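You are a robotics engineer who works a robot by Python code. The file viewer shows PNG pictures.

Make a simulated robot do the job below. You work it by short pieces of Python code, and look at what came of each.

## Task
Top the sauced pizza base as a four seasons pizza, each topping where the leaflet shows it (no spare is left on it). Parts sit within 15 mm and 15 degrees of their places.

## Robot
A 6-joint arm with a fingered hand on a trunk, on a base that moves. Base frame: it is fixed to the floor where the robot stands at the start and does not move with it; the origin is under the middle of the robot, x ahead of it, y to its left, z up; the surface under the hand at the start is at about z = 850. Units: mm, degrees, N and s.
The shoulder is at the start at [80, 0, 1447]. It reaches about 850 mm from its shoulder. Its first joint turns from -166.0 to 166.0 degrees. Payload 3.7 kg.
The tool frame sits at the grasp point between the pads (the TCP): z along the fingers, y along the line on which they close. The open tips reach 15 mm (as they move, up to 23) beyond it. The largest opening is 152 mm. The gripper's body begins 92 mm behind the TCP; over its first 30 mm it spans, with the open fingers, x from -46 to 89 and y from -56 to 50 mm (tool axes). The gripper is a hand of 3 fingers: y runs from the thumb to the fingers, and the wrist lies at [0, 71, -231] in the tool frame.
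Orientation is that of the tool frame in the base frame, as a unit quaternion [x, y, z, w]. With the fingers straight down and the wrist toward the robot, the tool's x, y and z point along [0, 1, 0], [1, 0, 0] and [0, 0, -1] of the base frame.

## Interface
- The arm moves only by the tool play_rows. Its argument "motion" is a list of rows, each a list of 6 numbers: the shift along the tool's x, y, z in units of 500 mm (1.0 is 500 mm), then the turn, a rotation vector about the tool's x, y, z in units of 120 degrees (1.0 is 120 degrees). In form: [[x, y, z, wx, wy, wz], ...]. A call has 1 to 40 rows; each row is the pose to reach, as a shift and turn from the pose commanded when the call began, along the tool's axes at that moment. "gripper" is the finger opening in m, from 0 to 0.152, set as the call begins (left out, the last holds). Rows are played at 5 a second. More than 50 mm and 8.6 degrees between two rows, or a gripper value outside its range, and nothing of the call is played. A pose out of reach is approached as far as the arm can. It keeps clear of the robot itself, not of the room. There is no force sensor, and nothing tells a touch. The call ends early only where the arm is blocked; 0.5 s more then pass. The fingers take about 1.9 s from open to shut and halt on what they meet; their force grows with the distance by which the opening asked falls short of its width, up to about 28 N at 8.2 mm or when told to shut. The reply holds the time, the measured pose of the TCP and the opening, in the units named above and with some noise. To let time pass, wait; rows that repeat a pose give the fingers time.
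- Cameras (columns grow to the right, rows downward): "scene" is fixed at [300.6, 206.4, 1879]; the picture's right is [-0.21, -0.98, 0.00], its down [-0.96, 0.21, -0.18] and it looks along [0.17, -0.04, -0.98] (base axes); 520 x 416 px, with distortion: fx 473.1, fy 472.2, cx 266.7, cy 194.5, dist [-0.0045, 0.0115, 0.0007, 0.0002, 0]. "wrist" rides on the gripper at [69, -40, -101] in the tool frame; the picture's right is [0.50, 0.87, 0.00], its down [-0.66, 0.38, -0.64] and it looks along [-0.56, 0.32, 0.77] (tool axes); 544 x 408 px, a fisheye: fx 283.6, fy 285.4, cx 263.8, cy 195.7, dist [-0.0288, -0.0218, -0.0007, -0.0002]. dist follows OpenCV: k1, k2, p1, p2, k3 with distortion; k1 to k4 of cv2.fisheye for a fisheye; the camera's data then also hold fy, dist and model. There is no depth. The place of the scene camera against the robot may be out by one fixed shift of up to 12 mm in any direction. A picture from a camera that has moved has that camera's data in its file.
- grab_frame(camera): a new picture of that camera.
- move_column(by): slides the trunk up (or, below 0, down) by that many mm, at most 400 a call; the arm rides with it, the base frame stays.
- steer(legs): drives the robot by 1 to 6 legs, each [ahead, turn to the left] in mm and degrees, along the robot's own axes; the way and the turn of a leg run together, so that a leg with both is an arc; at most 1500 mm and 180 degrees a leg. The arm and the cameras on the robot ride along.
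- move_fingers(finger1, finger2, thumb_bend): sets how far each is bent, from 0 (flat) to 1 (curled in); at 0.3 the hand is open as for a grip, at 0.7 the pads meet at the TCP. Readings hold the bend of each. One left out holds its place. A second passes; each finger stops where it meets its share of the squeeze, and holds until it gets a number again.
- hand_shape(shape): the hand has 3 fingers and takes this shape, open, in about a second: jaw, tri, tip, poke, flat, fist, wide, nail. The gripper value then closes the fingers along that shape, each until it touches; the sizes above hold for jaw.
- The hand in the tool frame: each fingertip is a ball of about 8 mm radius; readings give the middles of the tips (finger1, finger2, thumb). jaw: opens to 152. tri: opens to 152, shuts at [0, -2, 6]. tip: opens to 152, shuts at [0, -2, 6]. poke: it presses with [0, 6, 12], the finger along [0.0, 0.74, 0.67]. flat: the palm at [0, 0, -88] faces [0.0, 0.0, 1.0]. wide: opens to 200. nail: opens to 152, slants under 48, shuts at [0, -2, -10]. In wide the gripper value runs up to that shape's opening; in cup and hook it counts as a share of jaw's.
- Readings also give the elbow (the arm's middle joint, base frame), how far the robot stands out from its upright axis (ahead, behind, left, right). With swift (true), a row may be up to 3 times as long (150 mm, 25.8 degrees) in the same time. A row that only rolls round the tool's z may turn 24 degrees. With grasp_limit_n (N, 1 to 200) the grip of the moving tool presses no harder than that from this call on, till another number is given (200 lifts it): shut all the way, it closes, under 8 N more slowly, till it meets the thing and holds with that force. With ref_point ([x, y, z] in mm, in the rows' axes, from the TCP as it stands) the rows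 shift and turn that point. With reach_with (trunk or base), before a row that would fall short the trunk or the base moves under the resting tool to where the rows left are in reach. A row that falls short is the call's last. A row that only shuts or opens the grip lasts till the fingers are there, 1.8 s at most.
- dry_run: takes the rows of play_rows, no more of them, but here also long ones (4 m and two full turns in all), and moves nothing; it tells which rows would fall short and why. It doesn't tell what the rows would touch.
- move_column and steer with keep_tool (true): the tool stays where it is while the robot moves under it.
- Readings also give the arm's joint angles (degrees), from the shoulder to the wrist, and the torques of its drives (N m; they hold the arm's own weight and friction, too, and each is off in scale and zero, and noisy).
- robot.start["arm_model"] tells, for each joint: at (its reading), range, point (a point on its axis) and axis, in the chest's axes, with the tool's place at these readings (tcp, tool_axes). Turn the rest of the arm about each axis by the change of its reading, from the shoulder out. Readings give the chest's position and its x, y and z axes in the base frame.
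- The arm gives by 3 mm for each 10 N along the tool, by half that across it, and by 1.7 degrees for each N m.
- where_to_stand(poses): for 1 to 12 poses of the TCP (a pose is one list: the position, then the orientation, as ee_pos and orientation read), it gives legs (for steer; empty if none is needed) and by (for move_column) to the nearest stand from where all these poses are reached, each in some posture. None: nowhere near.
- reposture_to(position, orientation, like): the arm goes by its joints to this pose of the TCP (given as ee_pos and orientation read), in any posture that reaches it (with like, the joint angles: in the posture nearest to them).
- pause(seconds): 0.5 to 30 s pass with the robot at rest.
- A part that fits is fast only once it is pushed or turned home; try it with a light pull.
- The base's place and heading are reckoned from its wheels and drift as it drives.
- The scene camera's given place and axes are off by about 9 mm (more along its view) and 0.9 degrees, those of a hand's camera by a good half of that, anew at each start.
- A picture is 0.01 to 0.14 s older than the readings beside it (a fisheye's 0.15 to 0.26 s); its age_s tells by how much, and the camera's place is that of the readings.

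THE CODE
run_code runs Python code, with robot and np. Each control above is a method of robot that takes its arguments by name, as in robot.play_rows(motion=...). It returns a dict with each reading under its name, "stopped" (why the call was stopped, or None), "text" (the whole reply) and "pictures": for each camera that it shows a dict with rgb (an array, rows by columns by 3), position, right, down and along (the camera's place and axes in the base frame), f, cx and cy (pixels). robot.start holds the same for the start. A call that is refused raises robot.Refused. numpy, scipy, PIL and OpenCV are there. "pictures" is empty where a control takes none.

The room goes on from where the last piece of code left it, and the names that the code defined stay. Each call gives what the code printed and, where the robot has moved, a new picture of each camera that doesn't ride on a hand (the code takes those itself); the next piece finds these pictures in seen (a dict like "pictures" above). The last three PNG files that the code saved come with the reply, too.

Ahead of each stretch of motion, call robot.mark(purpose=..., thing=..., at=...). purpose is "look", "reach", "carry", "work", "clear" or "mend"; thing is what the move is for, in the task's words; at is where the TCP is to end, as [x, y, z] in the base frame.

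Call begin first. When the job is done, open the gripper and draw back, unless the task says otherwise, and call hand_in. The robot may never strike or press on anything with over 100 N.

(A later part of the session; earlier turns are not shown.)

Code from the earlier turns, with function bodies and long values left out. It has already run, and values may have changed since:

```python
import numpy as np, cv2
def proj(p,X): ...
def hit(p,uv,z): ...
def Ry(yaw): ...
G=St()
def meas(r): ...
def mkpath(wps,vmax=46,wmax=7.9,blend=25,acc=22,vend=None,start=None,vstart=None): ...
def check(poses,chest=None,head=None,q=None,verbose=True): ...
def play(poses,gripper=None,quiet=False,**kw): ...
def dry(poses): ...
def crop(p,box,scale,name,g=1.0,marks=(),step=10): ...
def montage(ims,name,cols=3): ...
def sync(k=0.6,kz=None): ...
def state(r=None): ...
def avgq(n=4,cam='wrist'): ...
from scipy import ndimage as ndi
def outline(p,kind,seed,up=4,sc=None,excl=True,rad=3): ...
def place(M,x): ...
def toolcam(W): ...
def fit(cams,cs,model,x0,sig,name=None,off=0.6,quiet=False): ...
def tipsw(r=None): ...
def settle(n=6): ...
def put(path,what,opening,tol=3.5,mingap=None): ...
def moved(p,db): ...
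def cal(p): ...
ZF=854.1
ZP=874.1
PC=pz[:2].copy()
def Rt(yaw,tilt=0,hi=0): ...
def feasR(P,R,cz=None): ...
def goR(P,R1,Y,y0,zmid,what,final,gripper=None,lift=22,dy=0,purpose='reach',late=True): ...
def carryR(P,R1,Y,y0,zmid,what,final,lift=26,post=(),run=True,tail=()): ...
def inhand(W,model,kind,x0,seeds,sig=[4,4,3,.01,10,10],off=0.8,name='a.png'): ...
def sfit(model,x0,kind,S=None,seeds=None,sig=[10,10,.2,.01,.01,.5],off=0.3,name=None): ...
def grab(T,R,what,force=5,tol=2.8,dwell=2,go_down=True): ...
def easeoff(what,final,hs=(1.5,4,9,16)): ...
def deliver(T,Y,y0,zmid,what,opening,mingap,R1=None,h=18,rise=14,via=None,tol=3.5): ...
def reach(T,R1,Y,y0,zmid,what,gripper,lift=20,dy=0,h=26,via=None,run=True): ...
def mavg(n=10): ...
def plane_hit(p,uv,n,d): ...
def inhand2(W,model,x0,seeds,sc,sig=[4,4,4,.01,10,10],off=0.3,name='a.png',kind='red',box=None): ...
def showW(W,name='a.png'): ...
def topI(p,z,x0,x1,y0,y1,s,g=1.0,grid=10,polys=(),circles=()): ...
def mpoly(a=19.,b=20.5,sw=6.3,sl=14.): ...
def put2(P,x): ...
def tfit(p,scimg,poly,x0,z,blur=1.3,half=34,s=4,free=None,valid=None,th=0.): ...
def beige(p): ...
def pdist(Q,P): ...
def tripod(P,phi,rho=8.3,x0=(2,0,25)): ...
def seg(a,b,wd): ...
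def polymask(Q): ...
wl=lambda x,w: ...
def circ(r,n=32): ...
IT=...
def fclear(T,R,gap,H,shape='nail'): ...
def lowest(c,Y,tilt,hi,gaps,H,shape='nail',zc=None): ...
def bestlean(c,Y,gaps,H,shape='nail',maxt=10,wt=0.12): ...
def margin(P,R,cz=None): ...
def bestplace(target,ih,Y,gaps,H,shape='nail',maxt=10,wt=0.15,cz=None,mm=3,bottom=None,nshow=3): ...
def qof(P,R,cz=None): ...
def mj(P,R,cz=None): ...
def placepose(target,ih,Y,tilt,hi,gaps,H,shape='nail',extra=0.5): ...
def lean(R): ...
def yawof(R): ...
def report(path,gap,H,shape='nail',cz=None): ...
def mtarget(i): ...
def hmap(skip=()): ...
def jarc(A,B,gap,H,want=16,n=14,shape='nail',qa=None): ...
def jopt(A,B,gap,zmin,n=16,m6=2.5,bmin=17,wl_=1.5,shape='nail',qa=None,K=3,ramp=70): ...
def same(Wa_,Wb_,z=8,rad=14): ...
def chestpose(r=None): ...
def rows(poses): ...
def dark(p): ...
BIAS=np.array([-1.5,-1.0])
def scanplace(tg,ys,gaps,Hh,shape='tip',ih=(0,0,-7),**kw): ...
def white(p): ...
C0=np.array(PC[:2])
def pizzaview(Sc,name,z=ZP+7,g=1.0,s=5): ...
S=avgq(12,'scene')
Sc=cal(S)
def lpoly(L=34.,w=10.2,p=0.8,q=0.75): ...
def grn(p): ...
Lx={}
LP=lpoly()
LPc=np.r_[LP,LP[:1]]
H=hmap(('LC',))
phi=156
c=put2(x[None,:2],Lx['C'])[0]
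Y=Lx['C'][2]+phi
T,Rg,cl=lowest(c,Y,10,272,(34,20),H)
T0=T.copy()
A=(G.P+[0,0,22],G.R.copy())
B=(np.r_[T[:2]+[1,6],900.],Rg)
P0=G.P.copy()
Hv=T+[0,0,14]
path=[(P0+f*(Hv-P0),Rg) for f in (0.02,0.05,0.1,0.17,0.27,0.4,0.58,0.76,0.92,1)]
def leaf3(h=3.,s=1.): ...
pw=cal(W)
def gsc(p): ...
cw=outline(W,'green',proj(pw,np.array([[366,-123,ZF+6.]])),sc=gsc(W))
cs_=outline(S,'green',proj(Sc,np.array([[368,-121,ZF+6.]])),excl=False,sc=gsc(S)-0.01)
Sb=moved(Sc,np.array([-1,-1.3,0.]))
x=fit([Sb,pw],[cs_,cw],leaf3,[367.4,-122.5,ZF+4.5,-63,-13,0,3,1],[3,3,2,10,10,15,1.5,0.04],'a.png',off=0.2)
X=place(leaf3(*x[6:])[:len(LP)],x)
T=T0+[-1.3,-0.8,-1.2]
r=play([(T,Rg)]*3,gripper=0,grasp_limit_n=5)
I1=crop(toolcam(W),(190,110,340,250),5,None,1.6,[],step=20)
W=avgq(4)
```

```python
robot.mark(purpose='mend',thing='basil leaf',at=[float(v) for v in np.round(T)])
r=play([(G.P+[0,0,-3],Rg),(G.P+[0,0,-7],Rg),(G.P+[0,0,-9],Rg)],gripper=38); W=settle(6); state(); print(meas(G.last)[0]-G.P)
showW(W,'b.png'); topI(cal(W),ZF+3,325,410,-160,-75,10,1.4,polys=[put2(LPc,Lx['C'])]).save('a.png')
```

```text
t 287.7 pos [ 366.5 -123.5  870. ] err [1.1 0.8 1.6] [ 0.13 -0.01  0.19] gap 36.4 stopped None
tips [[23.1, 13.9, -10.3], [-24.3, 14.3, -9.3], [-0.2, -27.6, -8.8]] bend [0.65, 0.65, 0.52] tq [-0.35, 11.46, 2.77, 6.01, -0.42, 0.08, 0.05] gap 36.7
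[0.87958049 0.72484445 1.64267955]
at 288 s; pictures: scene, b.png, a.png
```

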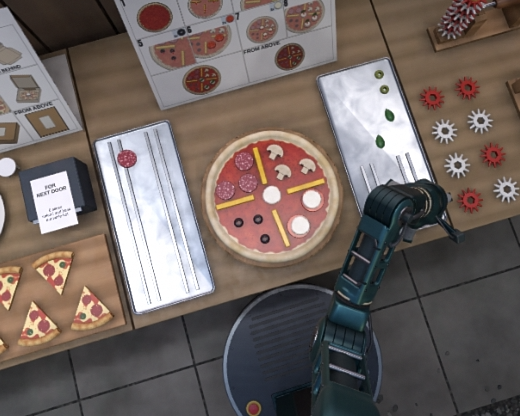

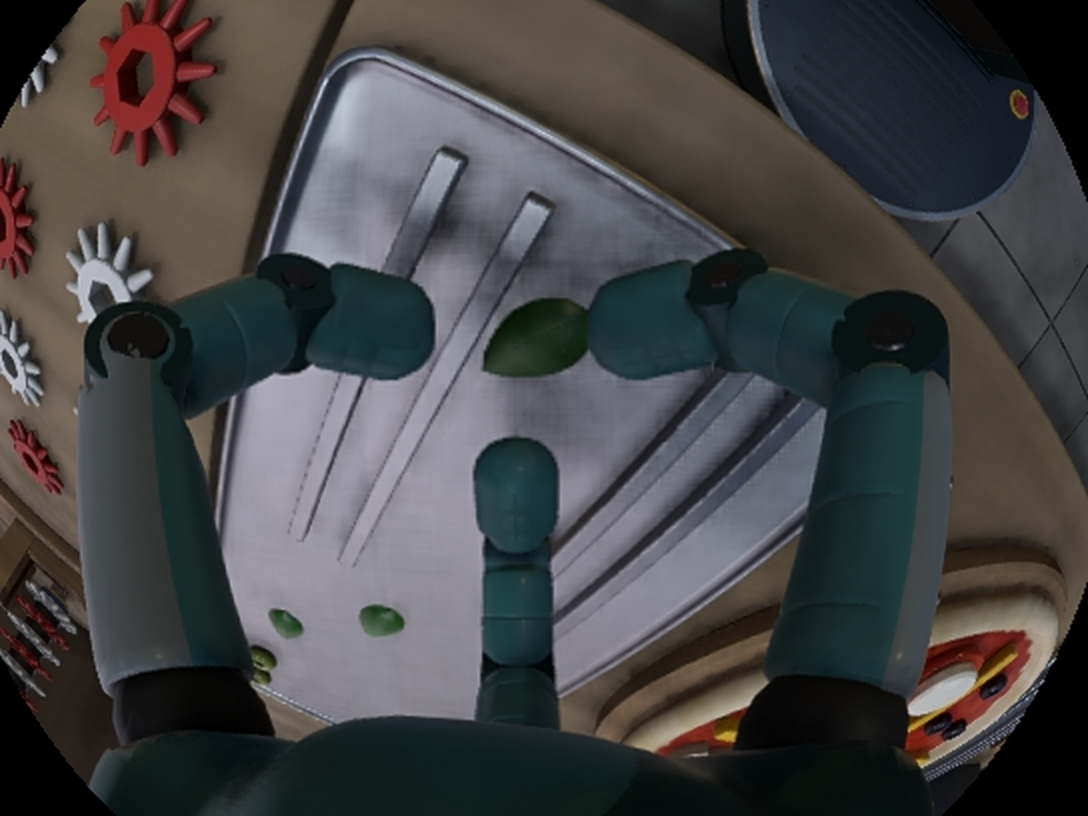

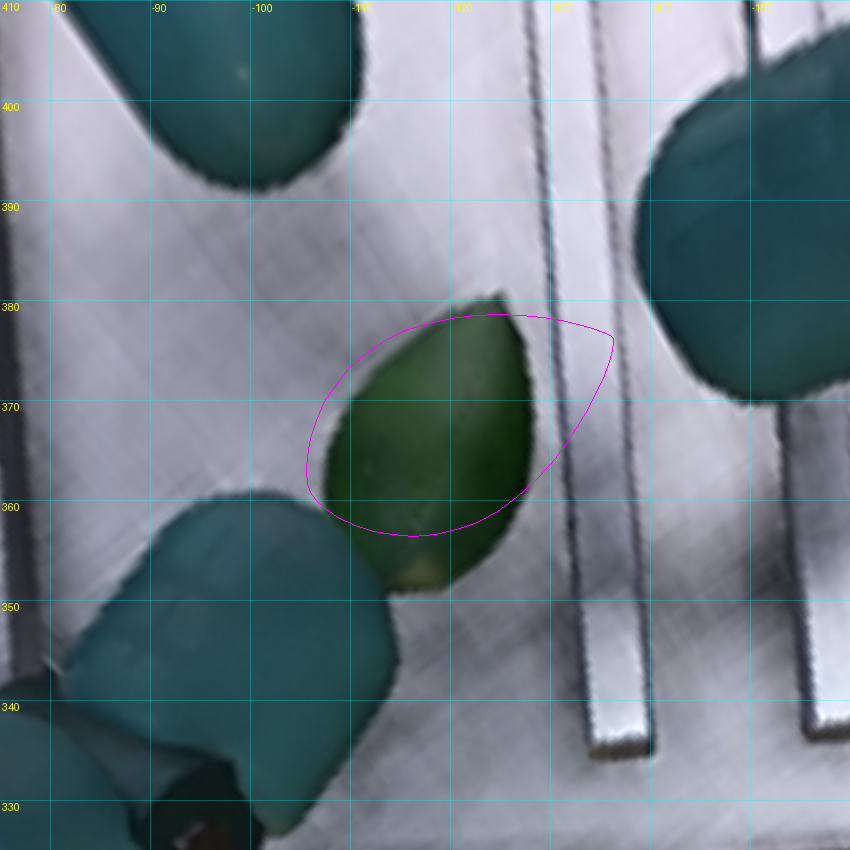

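```python
pw=cal(W); cw=outline(W,'green',proj(pw,np.array([[366,-118,ZF+3.]])),sc=gsc(W))
x=fit([pw],[cw],leaf3,[366.5,-118.5,ZF+1,-25,0,0,3,1],[4,4,0.5,15,1,1,1.5,0.02],'a.png',off=0.2); Lx['C']=np.array([x[0],x[1],x[3]]); IT['LC']=(LP,tuple(Lx['C']),ZF+5)
crop(pw,(225,130,315,205),9,'c.png',2.5,[],step=20)
H=hmap(('LA',))
for phi in (70,80,90,100):
    x,C,N,mu,_=tripod(LP,phi,rho=6.5,x0=(-1,0,18)); c=put2(x[None,:2],Lx['A'])[0]; Yp=Lx['A'][2]+phi
    Tt=np.r_[c,ZF-1.7]; print(phi,x.round(1),c.round(1),fclear(Tt,Ry(Yp),32,H)[0].round(1),mj(Tt,Ry(Yp)),feasR(np.array([379,124.5,888.]),Ry(Yp+139.3)))
```

```text
fit [ 3.666e+02 -1.183e+02  8.550e+02 -2.190e+01  3.000e-01 -2.000e-01
  3.000e+00  1.000e+00] med res 0.11 n 128
70 [ 3.2  1.2 19. ] [534.  -93.6] [0. 0. 0.] J6  28 b25  19(J6)
80 [ 0.7  1.8 18.7] [531.5 -93. ] [0. 0. 0.] J6  31 b35  15(J6)
90 [-1.6  1.8 18.4] [529.2 -93. ] [0. 0. 0.] J6  35 b42  10(J6)
100 [-3.4  1.4 18.3] [527.4 -93.4] [0. 0. 0.] J6  39 b48   5(J6)
at 288 s; pictures: a.png, c.png
```

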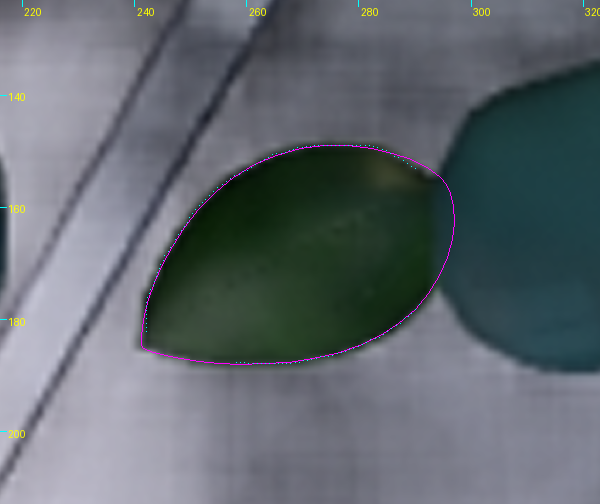

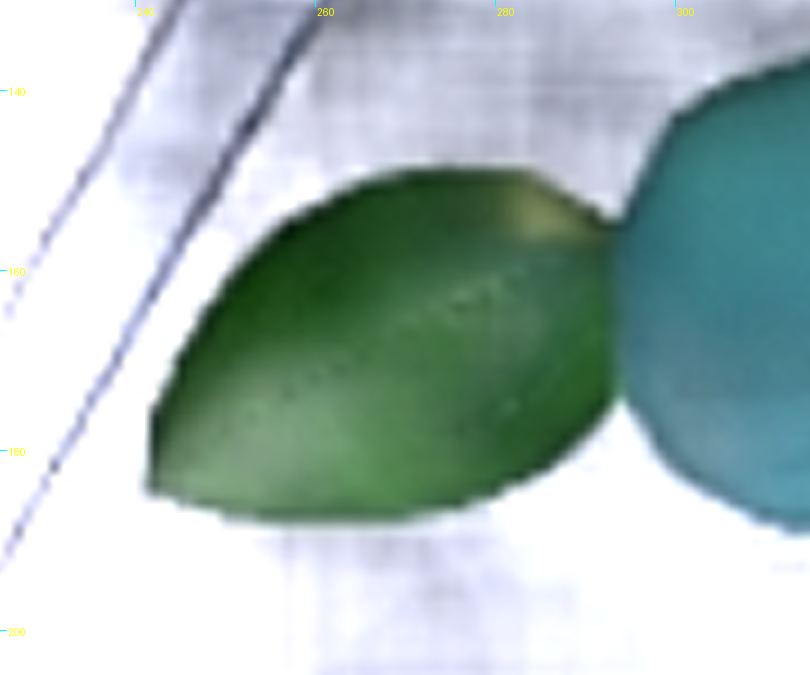

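```python
sync(0.6,0.5); phi=88; xt,C,N,mu,_=tripod(LP,phi,rho=6.5,x0=(-1,0,18)); c=put2(xt[None,:2],Lx['A'])[0]+BIAS; Y=Lx['A'][2]+phi; Rg=Ry(Y)
T=np.r_[c,ZF-5.0]
path=mkpath([(np.array([410,-115,878.]),Rt(92,6,272)),(np.r_[c+[-25,-3],875.],Rg),(np.r_[c,866.],Rg)],blend=14,vstart=12,acc=16,vend=7)
assert check(path); print(np.round([fclear(p_,r_,36,hmap())[0].min() for p_,r_ in path]))
robot.mark(purpose='reach',thing='basil leaf',at=[float(v) for v in np.round(T)])
r=play(path,gripper=32); W=settle(6); state(); print(meas(G.last)[0]-G.P)
pw=cal(W); cw=outline(W,'green',proj(pw,np.array([[*Lx['A'][:2],ZF+3.]])),sc=gsc(W))
x=fit([pw],[cw],leaf3,[*Lx['A'][:2],ZF+1,Lx['A'][2],0,0,3,1],[4,4,0.5,15,1,1,1.5,0.02],'a.png',off=0.2); print(x.round(1)); showW(W,'b.png')
```

```text
n 7 q end [  27.   40.    0.   58.  -37.  -83. -111.] min [  27.   13.    0.   58.  -40.  -89. -130.] max [  35.   40.    0.  102.  -37.  -83. -111.]
[12. 22. 20. 18. 17. 16. 14.]
t 289.9 pos [526.6 -94.6 866.5] err [-1.6 -0.6  0.5] [-0.23  0.   -0.33] gap 31.9 stopped None
tips [[21.3, 12.2, -9.9], [-21.2, 12.3, -10.2], [-0.5, -23.7, -9.6]] bend [0.67, 0.67, 0.53] tq [-0.3, 16.84, 2.98, 5.9, -0.55, -0.22, -0.02] gap 31.9
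[-1.87181326 -0.72184716  0.3       ]
fit [ 5.298e+02 -9.710e+01  8.550e+02  0.000e+00  7.000e-01  1.000e-01
  3.000e+00  1.000e+00] med res 0.21 n 184
[ 5.298e+02 -9.710e+01  8.550e+02  0.000e+00  7.000e-01  1.000e-01
  3.000e+00  1.000e+00]
at 290 s; pictures: scene, a.png, b.png
```

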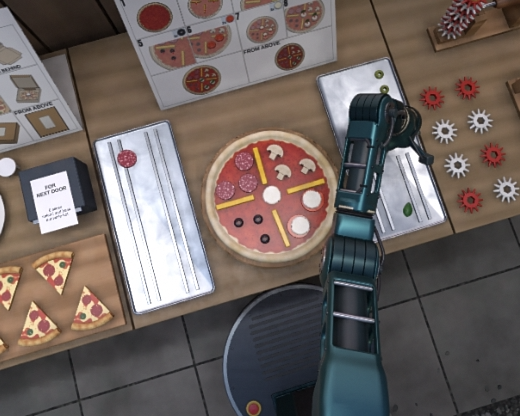

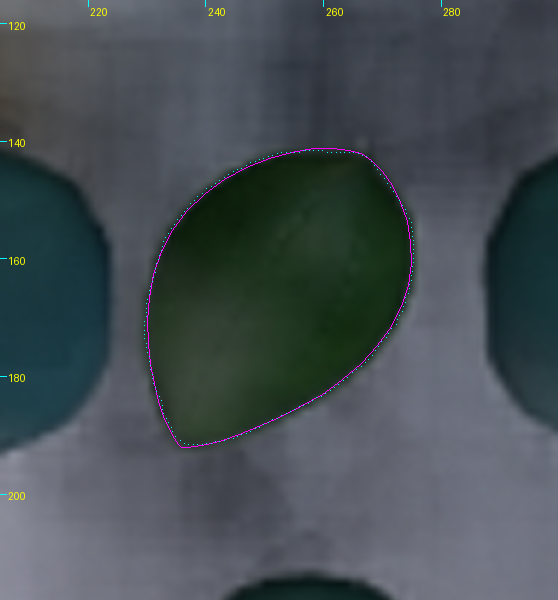

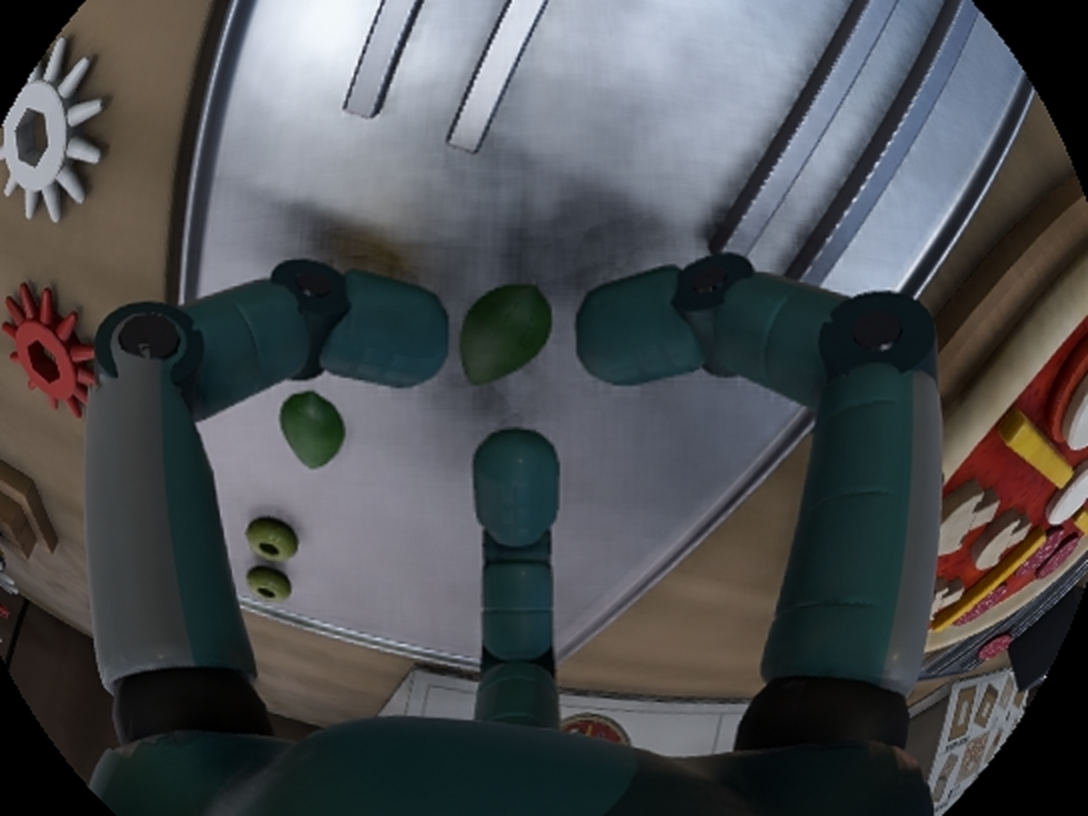

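```python
Pm=meas(G.last)[0]; c=put2(xt[None,:2],np.array([x[0],x[1],x[3]]))[0]
T=np.r_[G.P[:2]+(c-Pm[:2]),ZF-5.2]
robot.mark(purpose='reach',thing='basil leaf',at=[float(v) for v in np.round(T)])
r=play([(T+[0,0,10],Rg),(T+[0,0,4],Rg),(T,Rg)]); state(); print((tipsw()-[0,0,ZF]).round(1))
r=play([(T,Rg)]*2,gripper=0,grasp_limit_n=5); state(); print((tipsw()-[0,0,ZF]).round(1))
W=avgq(3); crop(toolcam(W),(190,110,340,250),7,'a.png',1.8,[],step=20)
```

```text
t 291.3 pos [531.3 -95.8 851.4] err [ 0.8 -1.3  2.5] [-0.23 -0.11 -0.22] gap 32.2 stopped None
tips [[21.3, 12.2, -9.9], [-21.2, 12.3, -10.2], [-0.5, -23.7, -9.6]] bend [0.67, 0.67, 0.54] tq [-0.68, 16.19, 3.12, 4.68, -0.18, -0.14, 0.15] gap 32.2
[[ 510.3  -83.     7.1]
 [ 552.8  -84.     7.5]
 [ 531.2 -119.5    7. ]]
t 292.2 pos [531.2 -94.7 852.8] err [ 0.7 -0.2  3.9] [-0.35 -0.23 -0.1 ] gap 18.1 stopped None
tips [[15.7, 8.9, -9.8], [-13.3, 8.5, -10.5], [0.2, -17.0, -9.8]] bend [0.71, 0.71, 0.58] tq [0.21, 14.49, 3.13, 4.78, -0.16, -0.21, 0.02] gap 18.1
[[ 515.7  -85.4    8.4]
 [ 544.7  -86.5    9.2]
 [ 530.6 -111.6    8.6]]
at 292 s; pictures: scene, a.png
```

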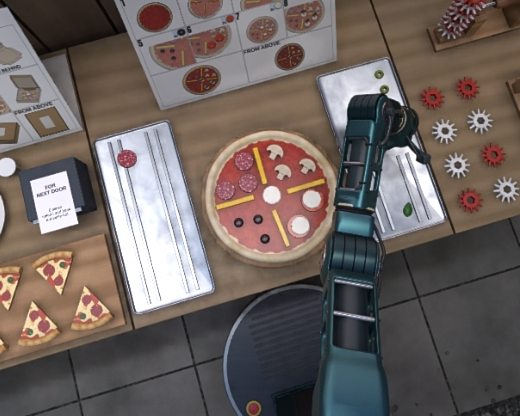

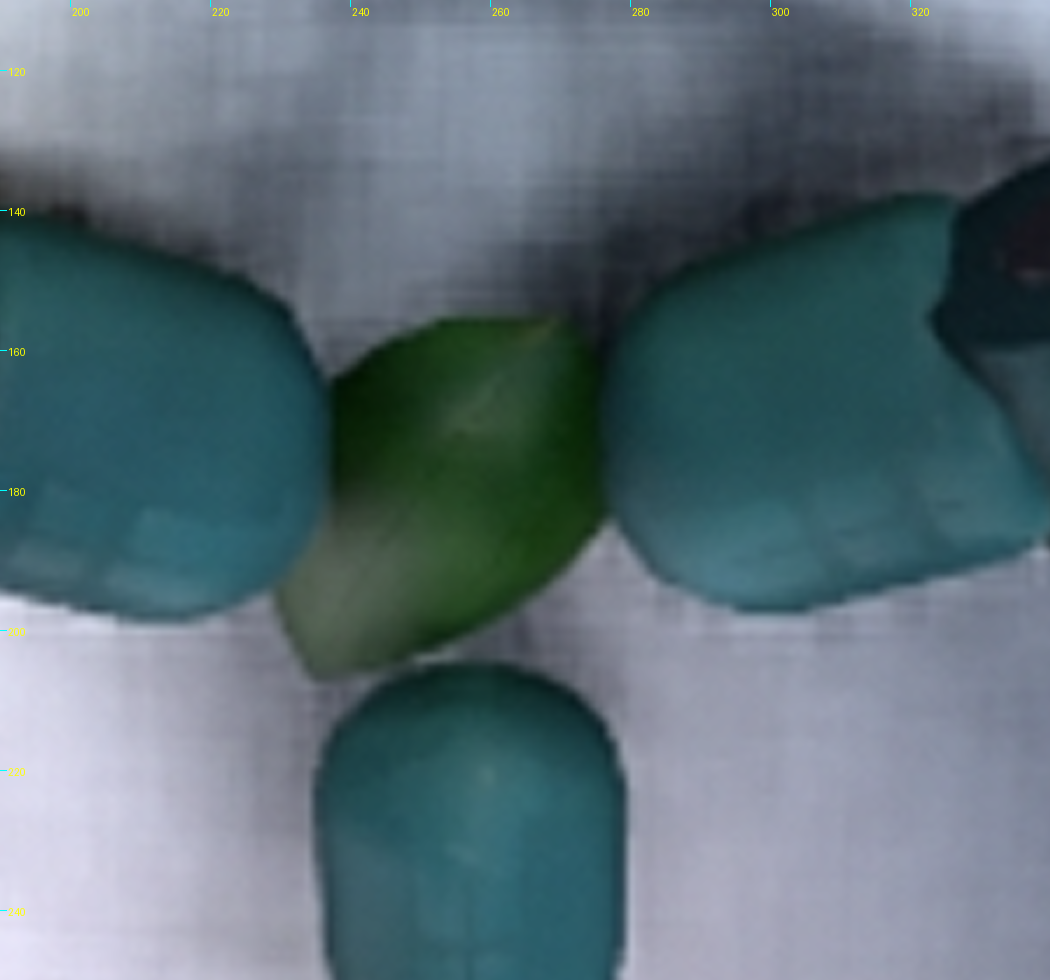

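```python
easeoff('basil leaf',[379,124,888],hs=(1.5,3,5,11,19,27))
W=avgq(4); showW(W,'b.png'); crop(toolcam(W),(190,110,340,250),7,'a.png',1.8,[],step=20)
```

```text
t 293.8 pos [531.  -95.7 876.7] err [ 0.5 -1.2  0.8] [-0.23 -0.11 -0.1 ] gap 17.4 stopped None
tips [[14.8, 9.4, -10.9], [-11.5, 7.0, -11.9], [0.2, -17.0, -9.8]] bend [0.71, 0.73, 0.57] tq [-0.6, 16.83, 2.76, 5.8, -0.48, -0.23, 0.03] gap 17.4
at 294 s; pictures: scene, b.png, a.png
```

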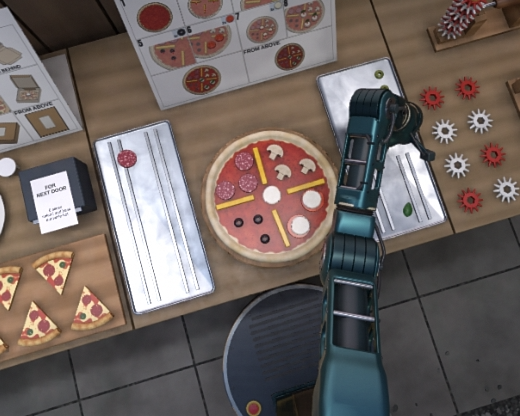

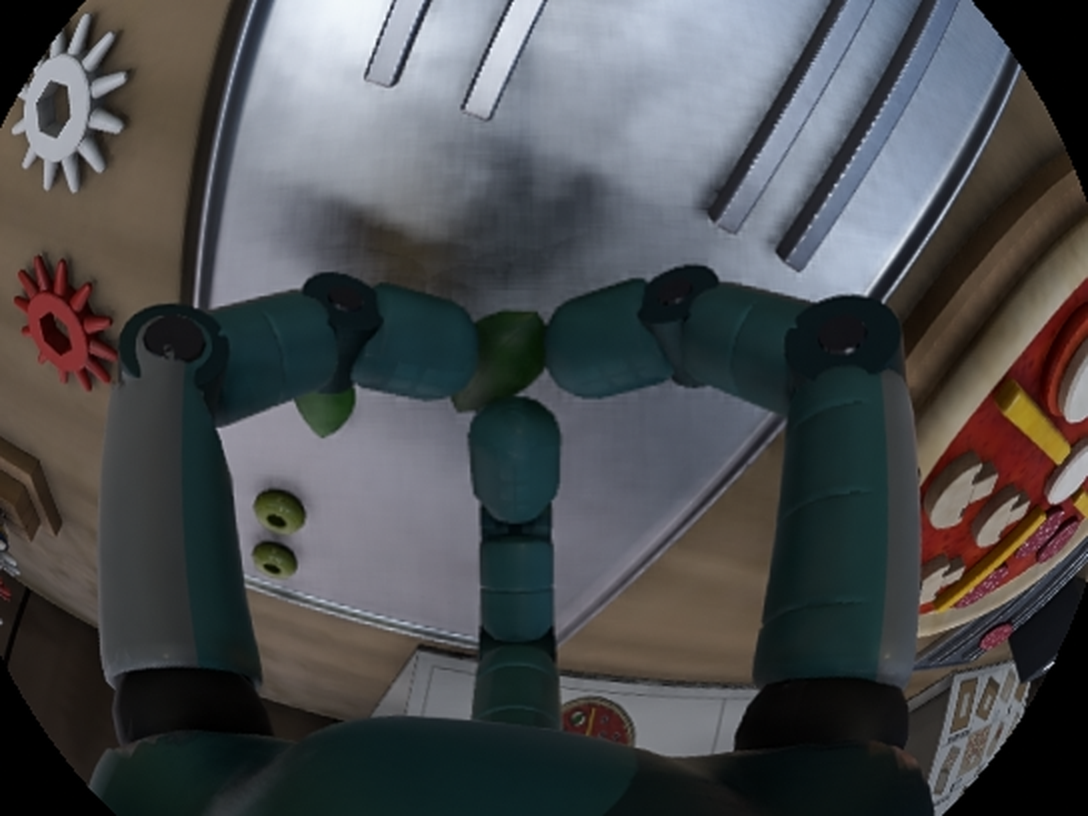

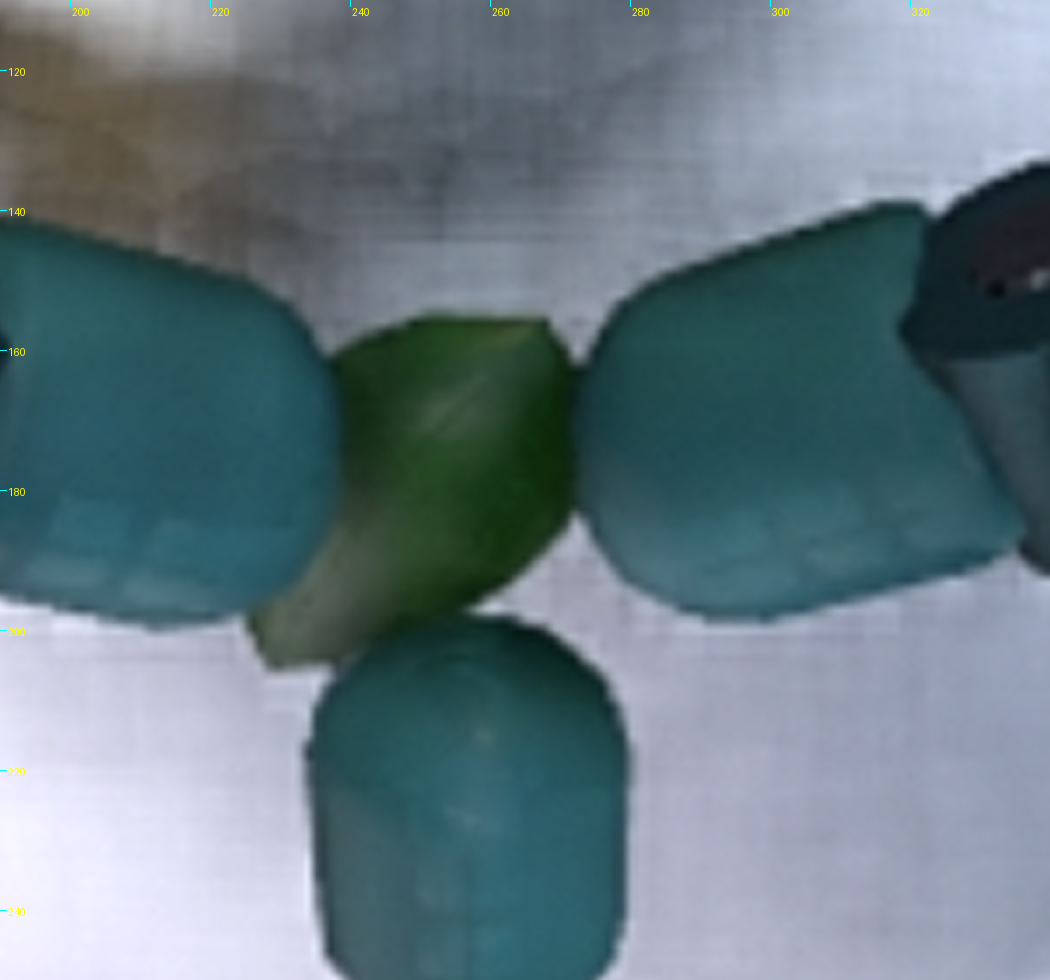

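```python
tc=toolcam(W)
for z in (1,2.5,4):
    e=hit(tc,[[267.7,155.5],[228.3,205.5]],z); d=e[1]-e[0]; print(z,e.round(1).tolist(),'len',np.linalg.norm(d).round(1),'dir',np.degrees(np.arctan2(d[1],d[0])).round(1),'mid',e.mean(0).round(1))
cw=outline(W,'green',proj(tc,np.array([[-2,0,4.]])),sc=gsc(W))
xi=fit([tc],[cw],leaf3,[-2,-1,3,-92,0,0,3,1],[4,4,2,15,4,4,1,0.01],'a.png',off=0.2); print(xi.round(1))
S=avgq(12,'scene'); Sc=cal(S); pizzaview(Sc,'b.png',z=ZP+12,g=0.9)
```

```text
1 [[-2.0, 13.9, 1.0], [-4.6, -20.0, 1.0]] len 34.0 dir -94.4 mid [-3.3 -3.   1. ]
2.5 [[-2.5, 14.7, 2.5], [-5.1, -18.7, 2.5]] len 33.5 dir -94.4 mid [-3.8 -2.   2.5]
4 [[-3.0, 15.5, 4.0], [-5.5, -17.4, 4.0]] len 33.0 dir -94.4 mid [-4.2 -0.9  4. ]
fit [ -4.3  -2.4   2.8 -97.    0.7  -1.1   3.    1. ] med res 0.14 n 53
[ -4.3  -2.4   2.8 -97.    0.7  -1.1   3.    1. ]
at 294 s; pictures: a.png, b.png
```

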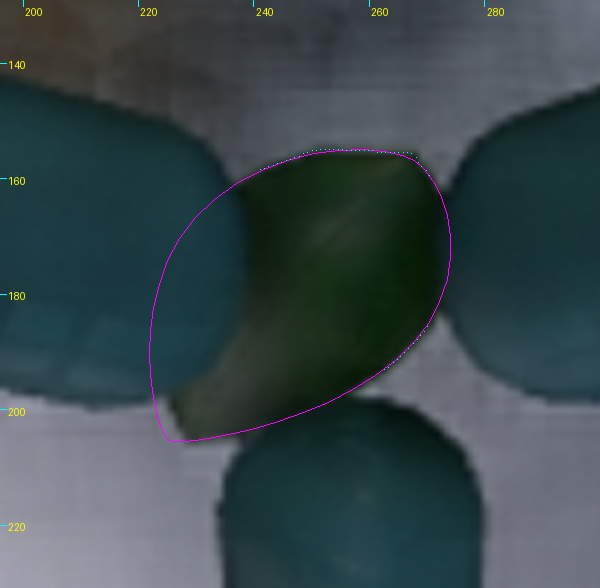

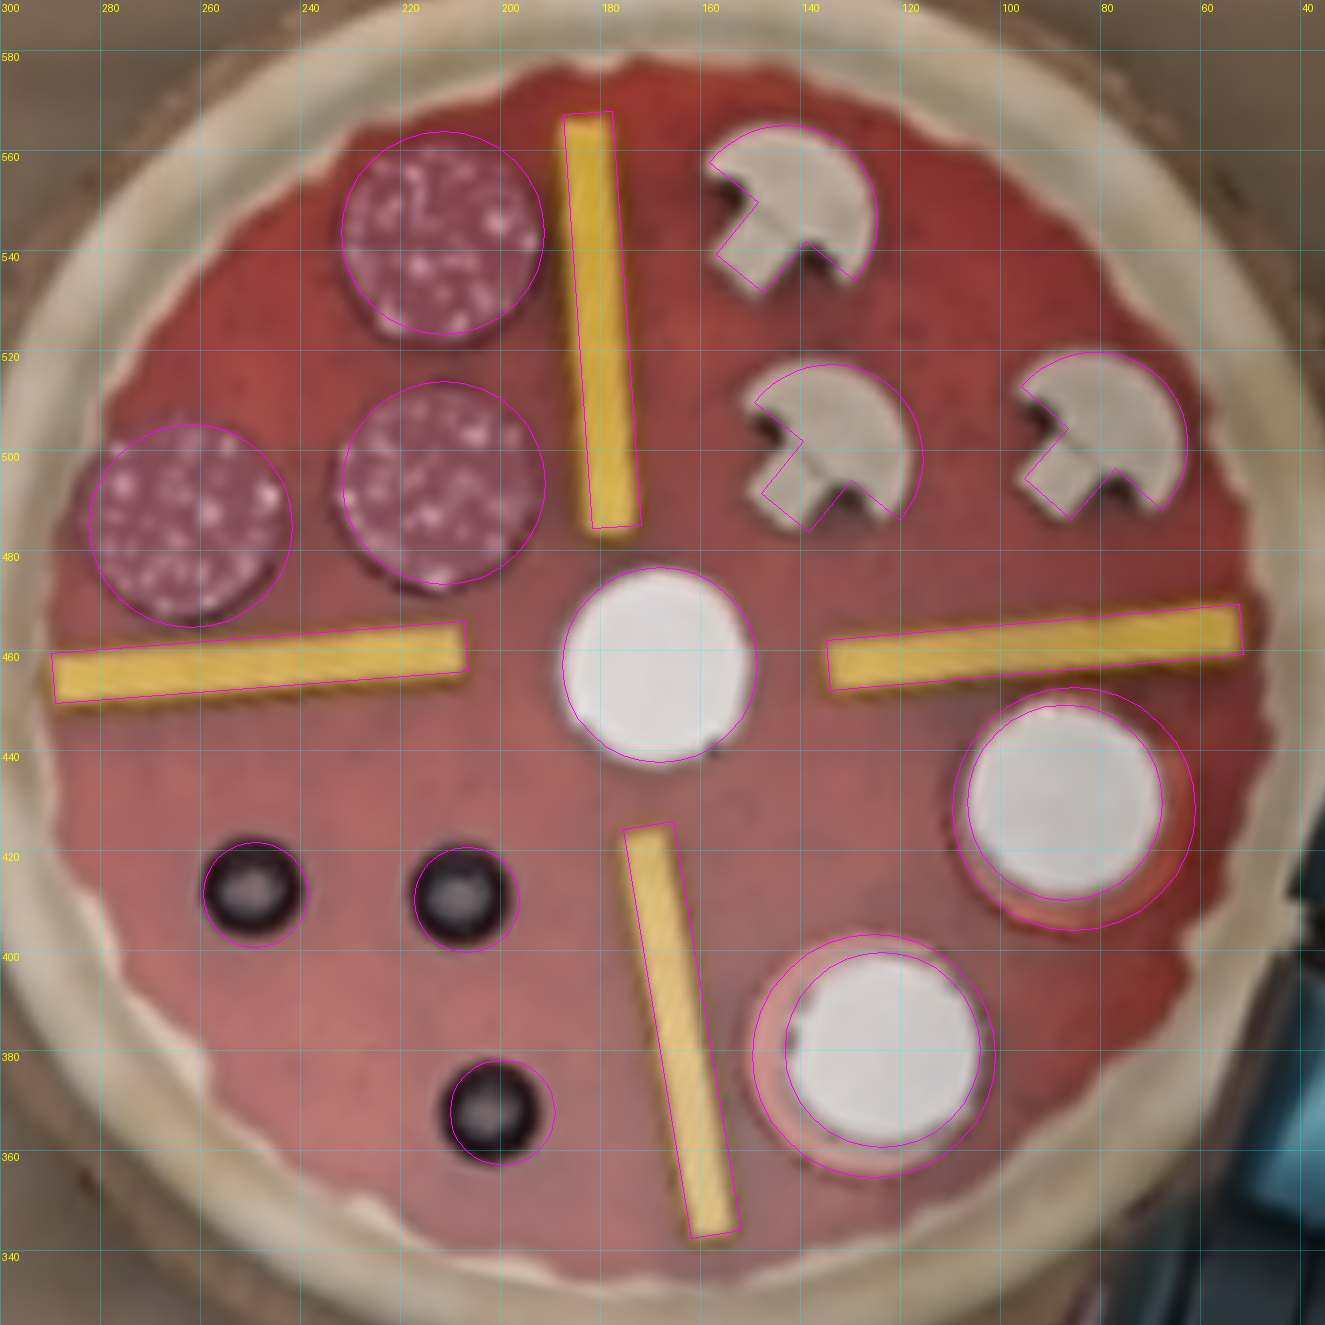

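```python
for cz in (1331,1360,1375,1390):
    print(cz,'drag start',mj(np.array([367,-118,855.]),Rt(-115.4,11,304.6),cz),'end',[ (Yv,mj(np.array([525,-108,849.]),Ry(Yv),cz)) for Yv in (-115.4,-125,-140)],'centre',mj(np.r_[C0,884],Ry(-148),cz),'t1',mj(np.array([379,124,890.]),Ry(-124.5),cz))
del IT['LA']; H=hmap(); ih=(-3.9,-2,3); Y2=-124.5; tg=np.array([379.5,124.])
T,R2=placepose(tg,ih,Y2,0,0,(17,30),H,extra=3.3)
for cz in (1360,1378):
    G.cz=cz; A=(G.P+[0,0,cz-1331],G.R.copy()); qa=qof(*A)
    via=[A]+jopt(A,(T+[0,0,16],R2),17,904,qa=qa,n=22,m6=3,bmin=19,wl_=1.0)
    print(cz); report(via[::2],17,H)
G.cz=None
```

```text
1331 drag start J6   0 b80 end [(-115.4, '   far   '), (-125, 'J6  27 b21'), (-140, 'J6  32 b34')] centre J6  26 b97 t1 J6   7 b107
1360 drag start J6   5 b75 end [(-115.4, '   far   '), (-125, '   far   '), (-140, 'J6  38 b25')] centre J6  32 b93 t1 J6  12 b103
1375 drag start J6   7 b72 end [(-115.4, '   far   '), (-125, '   far   '), (-140, 'J6  42 b17')] centre J6  35 b91 t1 J6  14 b100
1390 drag start J6  10 b69 end [(-115.4, '   far   '), (-125, '   far   '), (-140, '   far   ')] centre J6  37 b88 t1 J6  17 b98
T [378.9 119.7 889.7] cl [3.3 3.3 3.3]
1360
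[530. -95. 905.] yaw   89 lean  0 J6  30 b46 clear 53
[530. -72. 907.] yaw   66 lean 13 J6  19 b57 clear 52
[527. -56. 913.] yaw   44 lean 24 J6  10 b68 clear 54
[520. -41. 918.] yaw   24 lean 34 J6   5 b78 clear 47
[511. -24. 924.] yaw    5 lean 43 J6   3 b87 clear 50
[499.  -5. 929.] yaw  -15 lean 48 J6   3 b94 clear 41
[485.  15. 929.] yaw  -35 lean 48 J6   3 b99 clear 19
[468.  35. 924.] yaw  -55 lean 44 J6   3 b102 clear 17
[447.  53. 915.] yaw  -73 lean 35 J6   3 b103 clear 17
[423.  71. 908.] yaw  -91 lean 24 J6   4 b104 clear 17
[399.  92. 904.] yaw -108 lean 13 J6   6 b104 clear 20
[379. 120. 906.] yaw -124 lean  0 J6   9 b105 clear 19
1378
[530. -95. 923.] yaw   89 lean  0 J6  30 b46 clear 71
[528. -72. 921.] yaw   66 lean 11 J6  19 b55 clear 66
[525. -56. 921.] yaw   45 lean 21 J6  10 b64 clear 63
[519. -42. 921.] yaw   25 lean 31 J6   5 b73 clear 52
[511. -25. 923.] yaw    6 lean 39 J6   3 b82 clear 52
[500.  -6. 926.] yaw  -14 lean 44 J6   3 b89 clear 41
[485.  14. 926.] yaw  -34 lean 45 J6   3 b94 clear 19
[467.  34. 921.] yaw  -54 lean 40 J6   3 b97 clear 17
[446.  53. 914.] yaw  -72 lean 32 J6   3 b98 clear 18
[423.  71. 908.] yaw  -90 lean 22 J6   4 b99 clear 17
[399.  92. 904.] yaw -107 lean 11 J6   7 b100 clear 20
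[379. 120. 906.] yaw -124 lean  0 J6  12 b102 clear 19
at 294 s; pictures: none, as the robot has not moved
```

```python
sync(0.6,0.4); Wh=W
A=(G.P+[0,0,10],G.R.copy()); B=(T+[0,0,18],R2)
for wl_ in (3,5):
    via=[A]+jopt(A,B,17,906,n=22,m6=3,bmin=18,wl_=wl_)
    path=mkpath(via+[(T+[0,0,7],R2)],blend=8,vstart=12,acc=16,vend=9,wmax=8.2)+[(T+[0,0,2],R2),(T,R2)]
    print(wl_,check(path)); report(path[::2],17,H)
```

```text
n 32 q end [  25.    6.    0.  120.   41. -109.  124.] min [  24.    6.    0.   30.  -37. -112. -112.] max [ 28.  59.   0. 122.  44. -87. 126.]
3 True
[531. -94. 886.] yaw   88 lean  0 J6  28 b48 clear 34
[541. -84. 891.] yaw   76 lean  4 J6  22 b44 clear 37
[553. -74. 897.] yaw   60 lean  7 J6  15 b40 clear 43
[564. -67. 903.] yaw   44 lean 10 J6  10 b34 clear 48
[575. -59. 907.] yaw   27 lean 13 J6   6 b27 clear 52
[584. -48. 909.] yaw   11 lean 15 J6   3 b21 clear 53
[592. -36. 910.] yaw   -5 lean 17 J6   3 b17 clear 52
[599. -24. 910.] yaw  -21 lean 18 J6   3 b18 clear 49
[605. -13. 910.] yaw  -38 lean 19 J6   3 b22 clear 46
[605.  -1. 911.] yaw  -54 lean 19 J6   3 b31 clear 53
[592.  15. 912.] yaw  -70 lean 18 J6   3 b45 clear 51
[553.  38. 911.] yaw  -86 lean 15 J6   3 b63 clear 29
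[490.  68. 906.] yaw -101 lean 10 J6   3 b83 clear 25
[420. 100. 905.] yaw -116 lean  4 J6   3 b100 clear 19
[380. 119. 906.] yaw -124 lean  0 J6   4 b109 clear 19
[379. 120. 892.] yaw -124 lean  0 J6   6 b107 clear 5
n 33 q end [  25.    6.    0.  120.   41. -109.  124.] min [  23.    6.    0.   30.  -37. -112. -112.] max [ 28.  59.   0. 122.  45. -87. 126.]
5 True
[531. -94. 886.] yaw   88 lean  0 J6  28 b48 clear 34
[541. -84. 891.] yaw   76 lean  3 J6  22 b42 clear 38
[551. -73. 898.] yaw   60 lean  5 J6  15 b35 clear 45
[560. -65. 905.] yaw   44 lean  7 J6  10 b28 clear 51
[569. -57. 909.] yaw   29 lean 10 J6   5 b23 clear 55
[579. -47. 910.] yaw   13 lean 13 J6   3 b19 clear 54
[588. -36. 909.] yaw   -2 lean 16 J6   3 b17 clear 52
[597. -25. 909.] yaw  -18 lean 17 J6   3 b17 clear 50
[603. -13. 912.] yaw  -34 lean 17 J6   3 b18 clear 49
[606.  -1. 916.] yaw  -49 lean 16 J6   3 b23 clear 57
[602.  12. 921.] yaw  -65 lean 14 J6   3 b30 clear 61
[583.  28. 921.] yaw  -80 lean 11 J6   3 b43 clear 60
[537.  51. 912.] yaw  -95 lean  7 J6   3 b63 clear 28
[462.  83. 903.] yaw -110 lean  3 J6   3 b86 clear 16
[397. 112. 906.] yaw -121 lean  1 J6   3 b104 clear 19
[379. 120. 897.] yaw -124 lean  0 J6   5 b108 clear 10
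[379. 120. 890.] yaw -124 lean  0 J6   6 b107 clear 3
at 294 s; pictures: none, as the robot has not moved
```

```python
via=[A]+jopt(A,B,17,906,n=22,m6=3.5,bmin=19,wl_=3)
path=mkpath(via+[(T+[0,0,7],R2)],blend=8,vstart=12,acc=16,vend=9,wmax=8.2)+[(T+[0,0,2],R2),(T,R2)]
assert check(path); cl=[fclear(p_,r_,17,H)[0].min() for p_,r_ in path]; print(np.round(cl)); assert min(cl[:-3])>12
assert 'every row' in dry(path)['text']
ok=put(path,'basil leaf',None,mingap=10)
W=avgq(4); showW(W,'b.png')
def ltarget(tg,d): return np.r_[tg[:2],d]
montage([crop(toolcam(w_),(200,125,320,235),5,None,1.6,[],step=20) for w_ in (Wh,W)]+[topI(cal(W),G.P[2]+2.5,345,415,89,159,8,1.2,polys=[put2(LPc,ltarget(tg,140))])],'a.png',3)
```

```text
n 32 q end [  25.    6.    0.  120.   41. -109.  124.] min [  24.    6.    0.   32.  -37. -112. -112.] max [ 28.  59.   0. 122.  44. -87. 126.]
[34. 35. 37. 40. 43. 46. 48. 51. 52. 53. 53. 53. 52. 52. 49. 47. 47. 47.
 52. 55. 52. 43. 30. 22. 26. 17. 19. 20. 19. 10.  5.  3.]
every row is in reach
fingertips at the last pose, as now bent (base frame): [[386.0, 104.0, 901.0], [365.0, 121.0, 903.0], [389.0, 134.0, 901.0]]
n 32 q end [  25.    6.    0.  120.   41. -109.  124.] min [  24.    6.    0.   32.  -37. -112. -112.] max [ 28.  59.   0. 122.  44. -87. 126.]
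t 300.5 pos [378.6 120.  890.9] err [-0.3  0.3  1.2] [ 0.14  0.08 -0.16] gap 0.0 stopped None
tips [[5.4, 4.1, -9.8], [-7.1, 4.1, -8.7], [-0.1, -8.1, -8.7]] bend [0.75, 0.75, 0.88] tq [-0.28, 9.06, 2.77, 5.14, 0.51, 0.03, -0.05] gap 0.0
EMPTY?
at 301 s; pictures: scene, b.png, a.png
```

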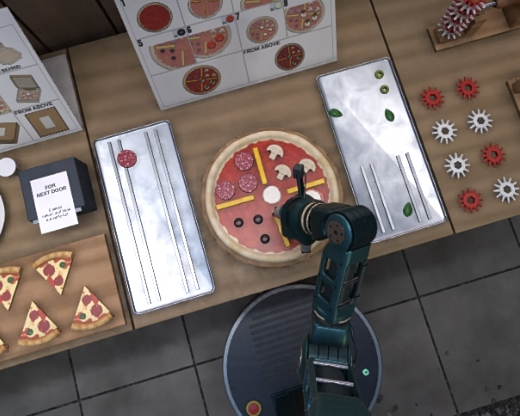

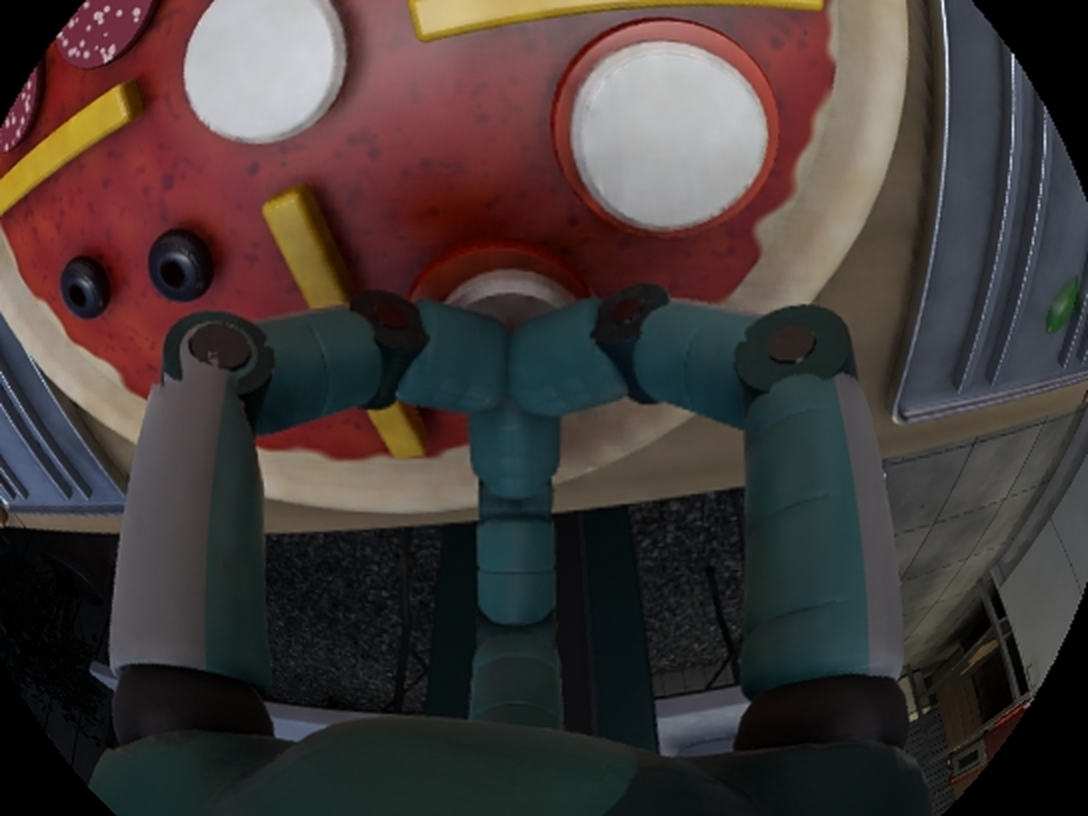

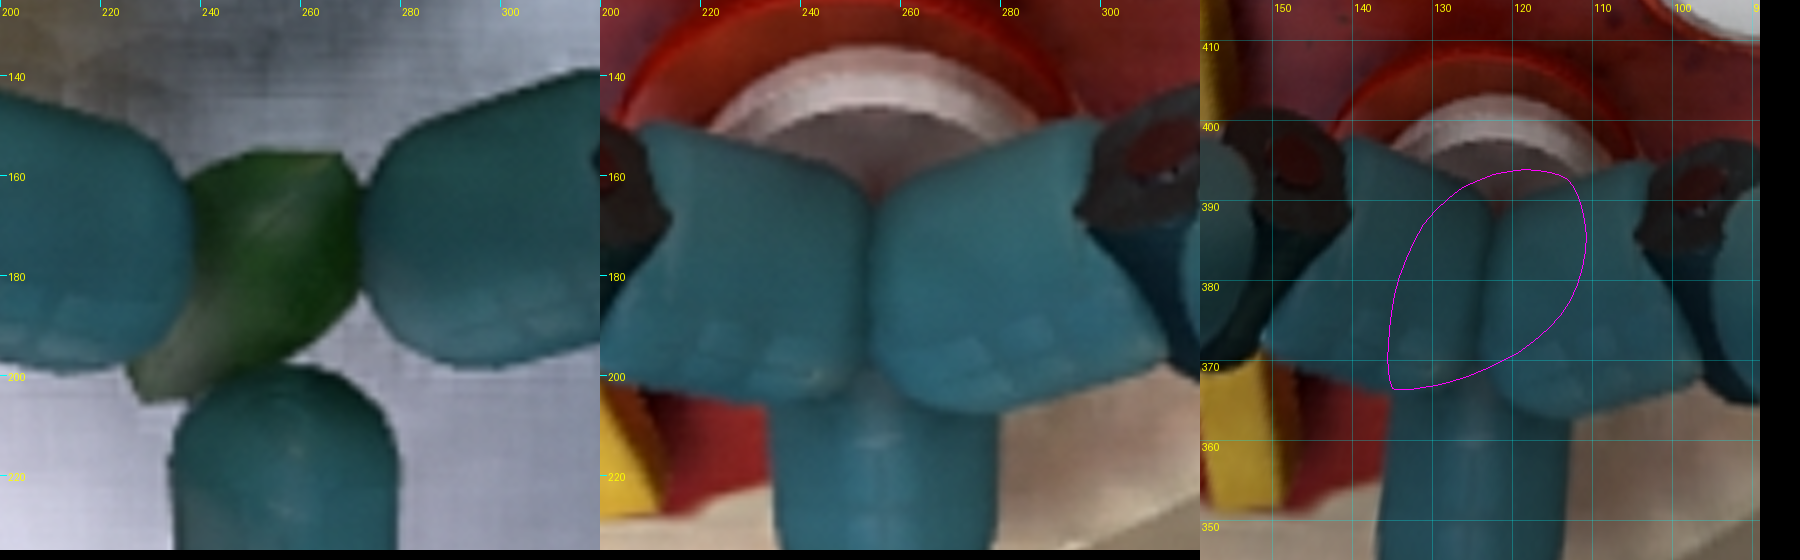

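```python
S=avgq(14,'scene'); Sc=cal(S); print(hit(Sc,[[336,113]],ZF+4))
montage([topI(Sc,ZF+4,570,650,-50,30,10),topI(Sc,ZF+2,546,626,-170,-90,10)],'a.png',2)
for l in G.log[-4:]: print(l[0],np.round(l[5],1).tolist())
```

```text
[[614.3197038  -13.93171052 858.1       ]]
291.3 [[21.3, 12.2, -9.9], [-21.2, 12.3, -10.2], [-0.5, -23.7, -9.6]]
292.2 [[15.7, 8.9, -9.8], [-13.3, 8.5, -10.5], [0.2, -17.0, -9.8]]
293.8 [[14.8, 9.4, -10.9], [-11.5, 7.0, -11.9], [0.2, -17.0, -9.8]]
300.5 [[5.4, 4.1, -9.8], [-7.1, 4.1, -8.7], [-0.1, -8.1, -8.7]]
at 301 s; pictures: a.png
```

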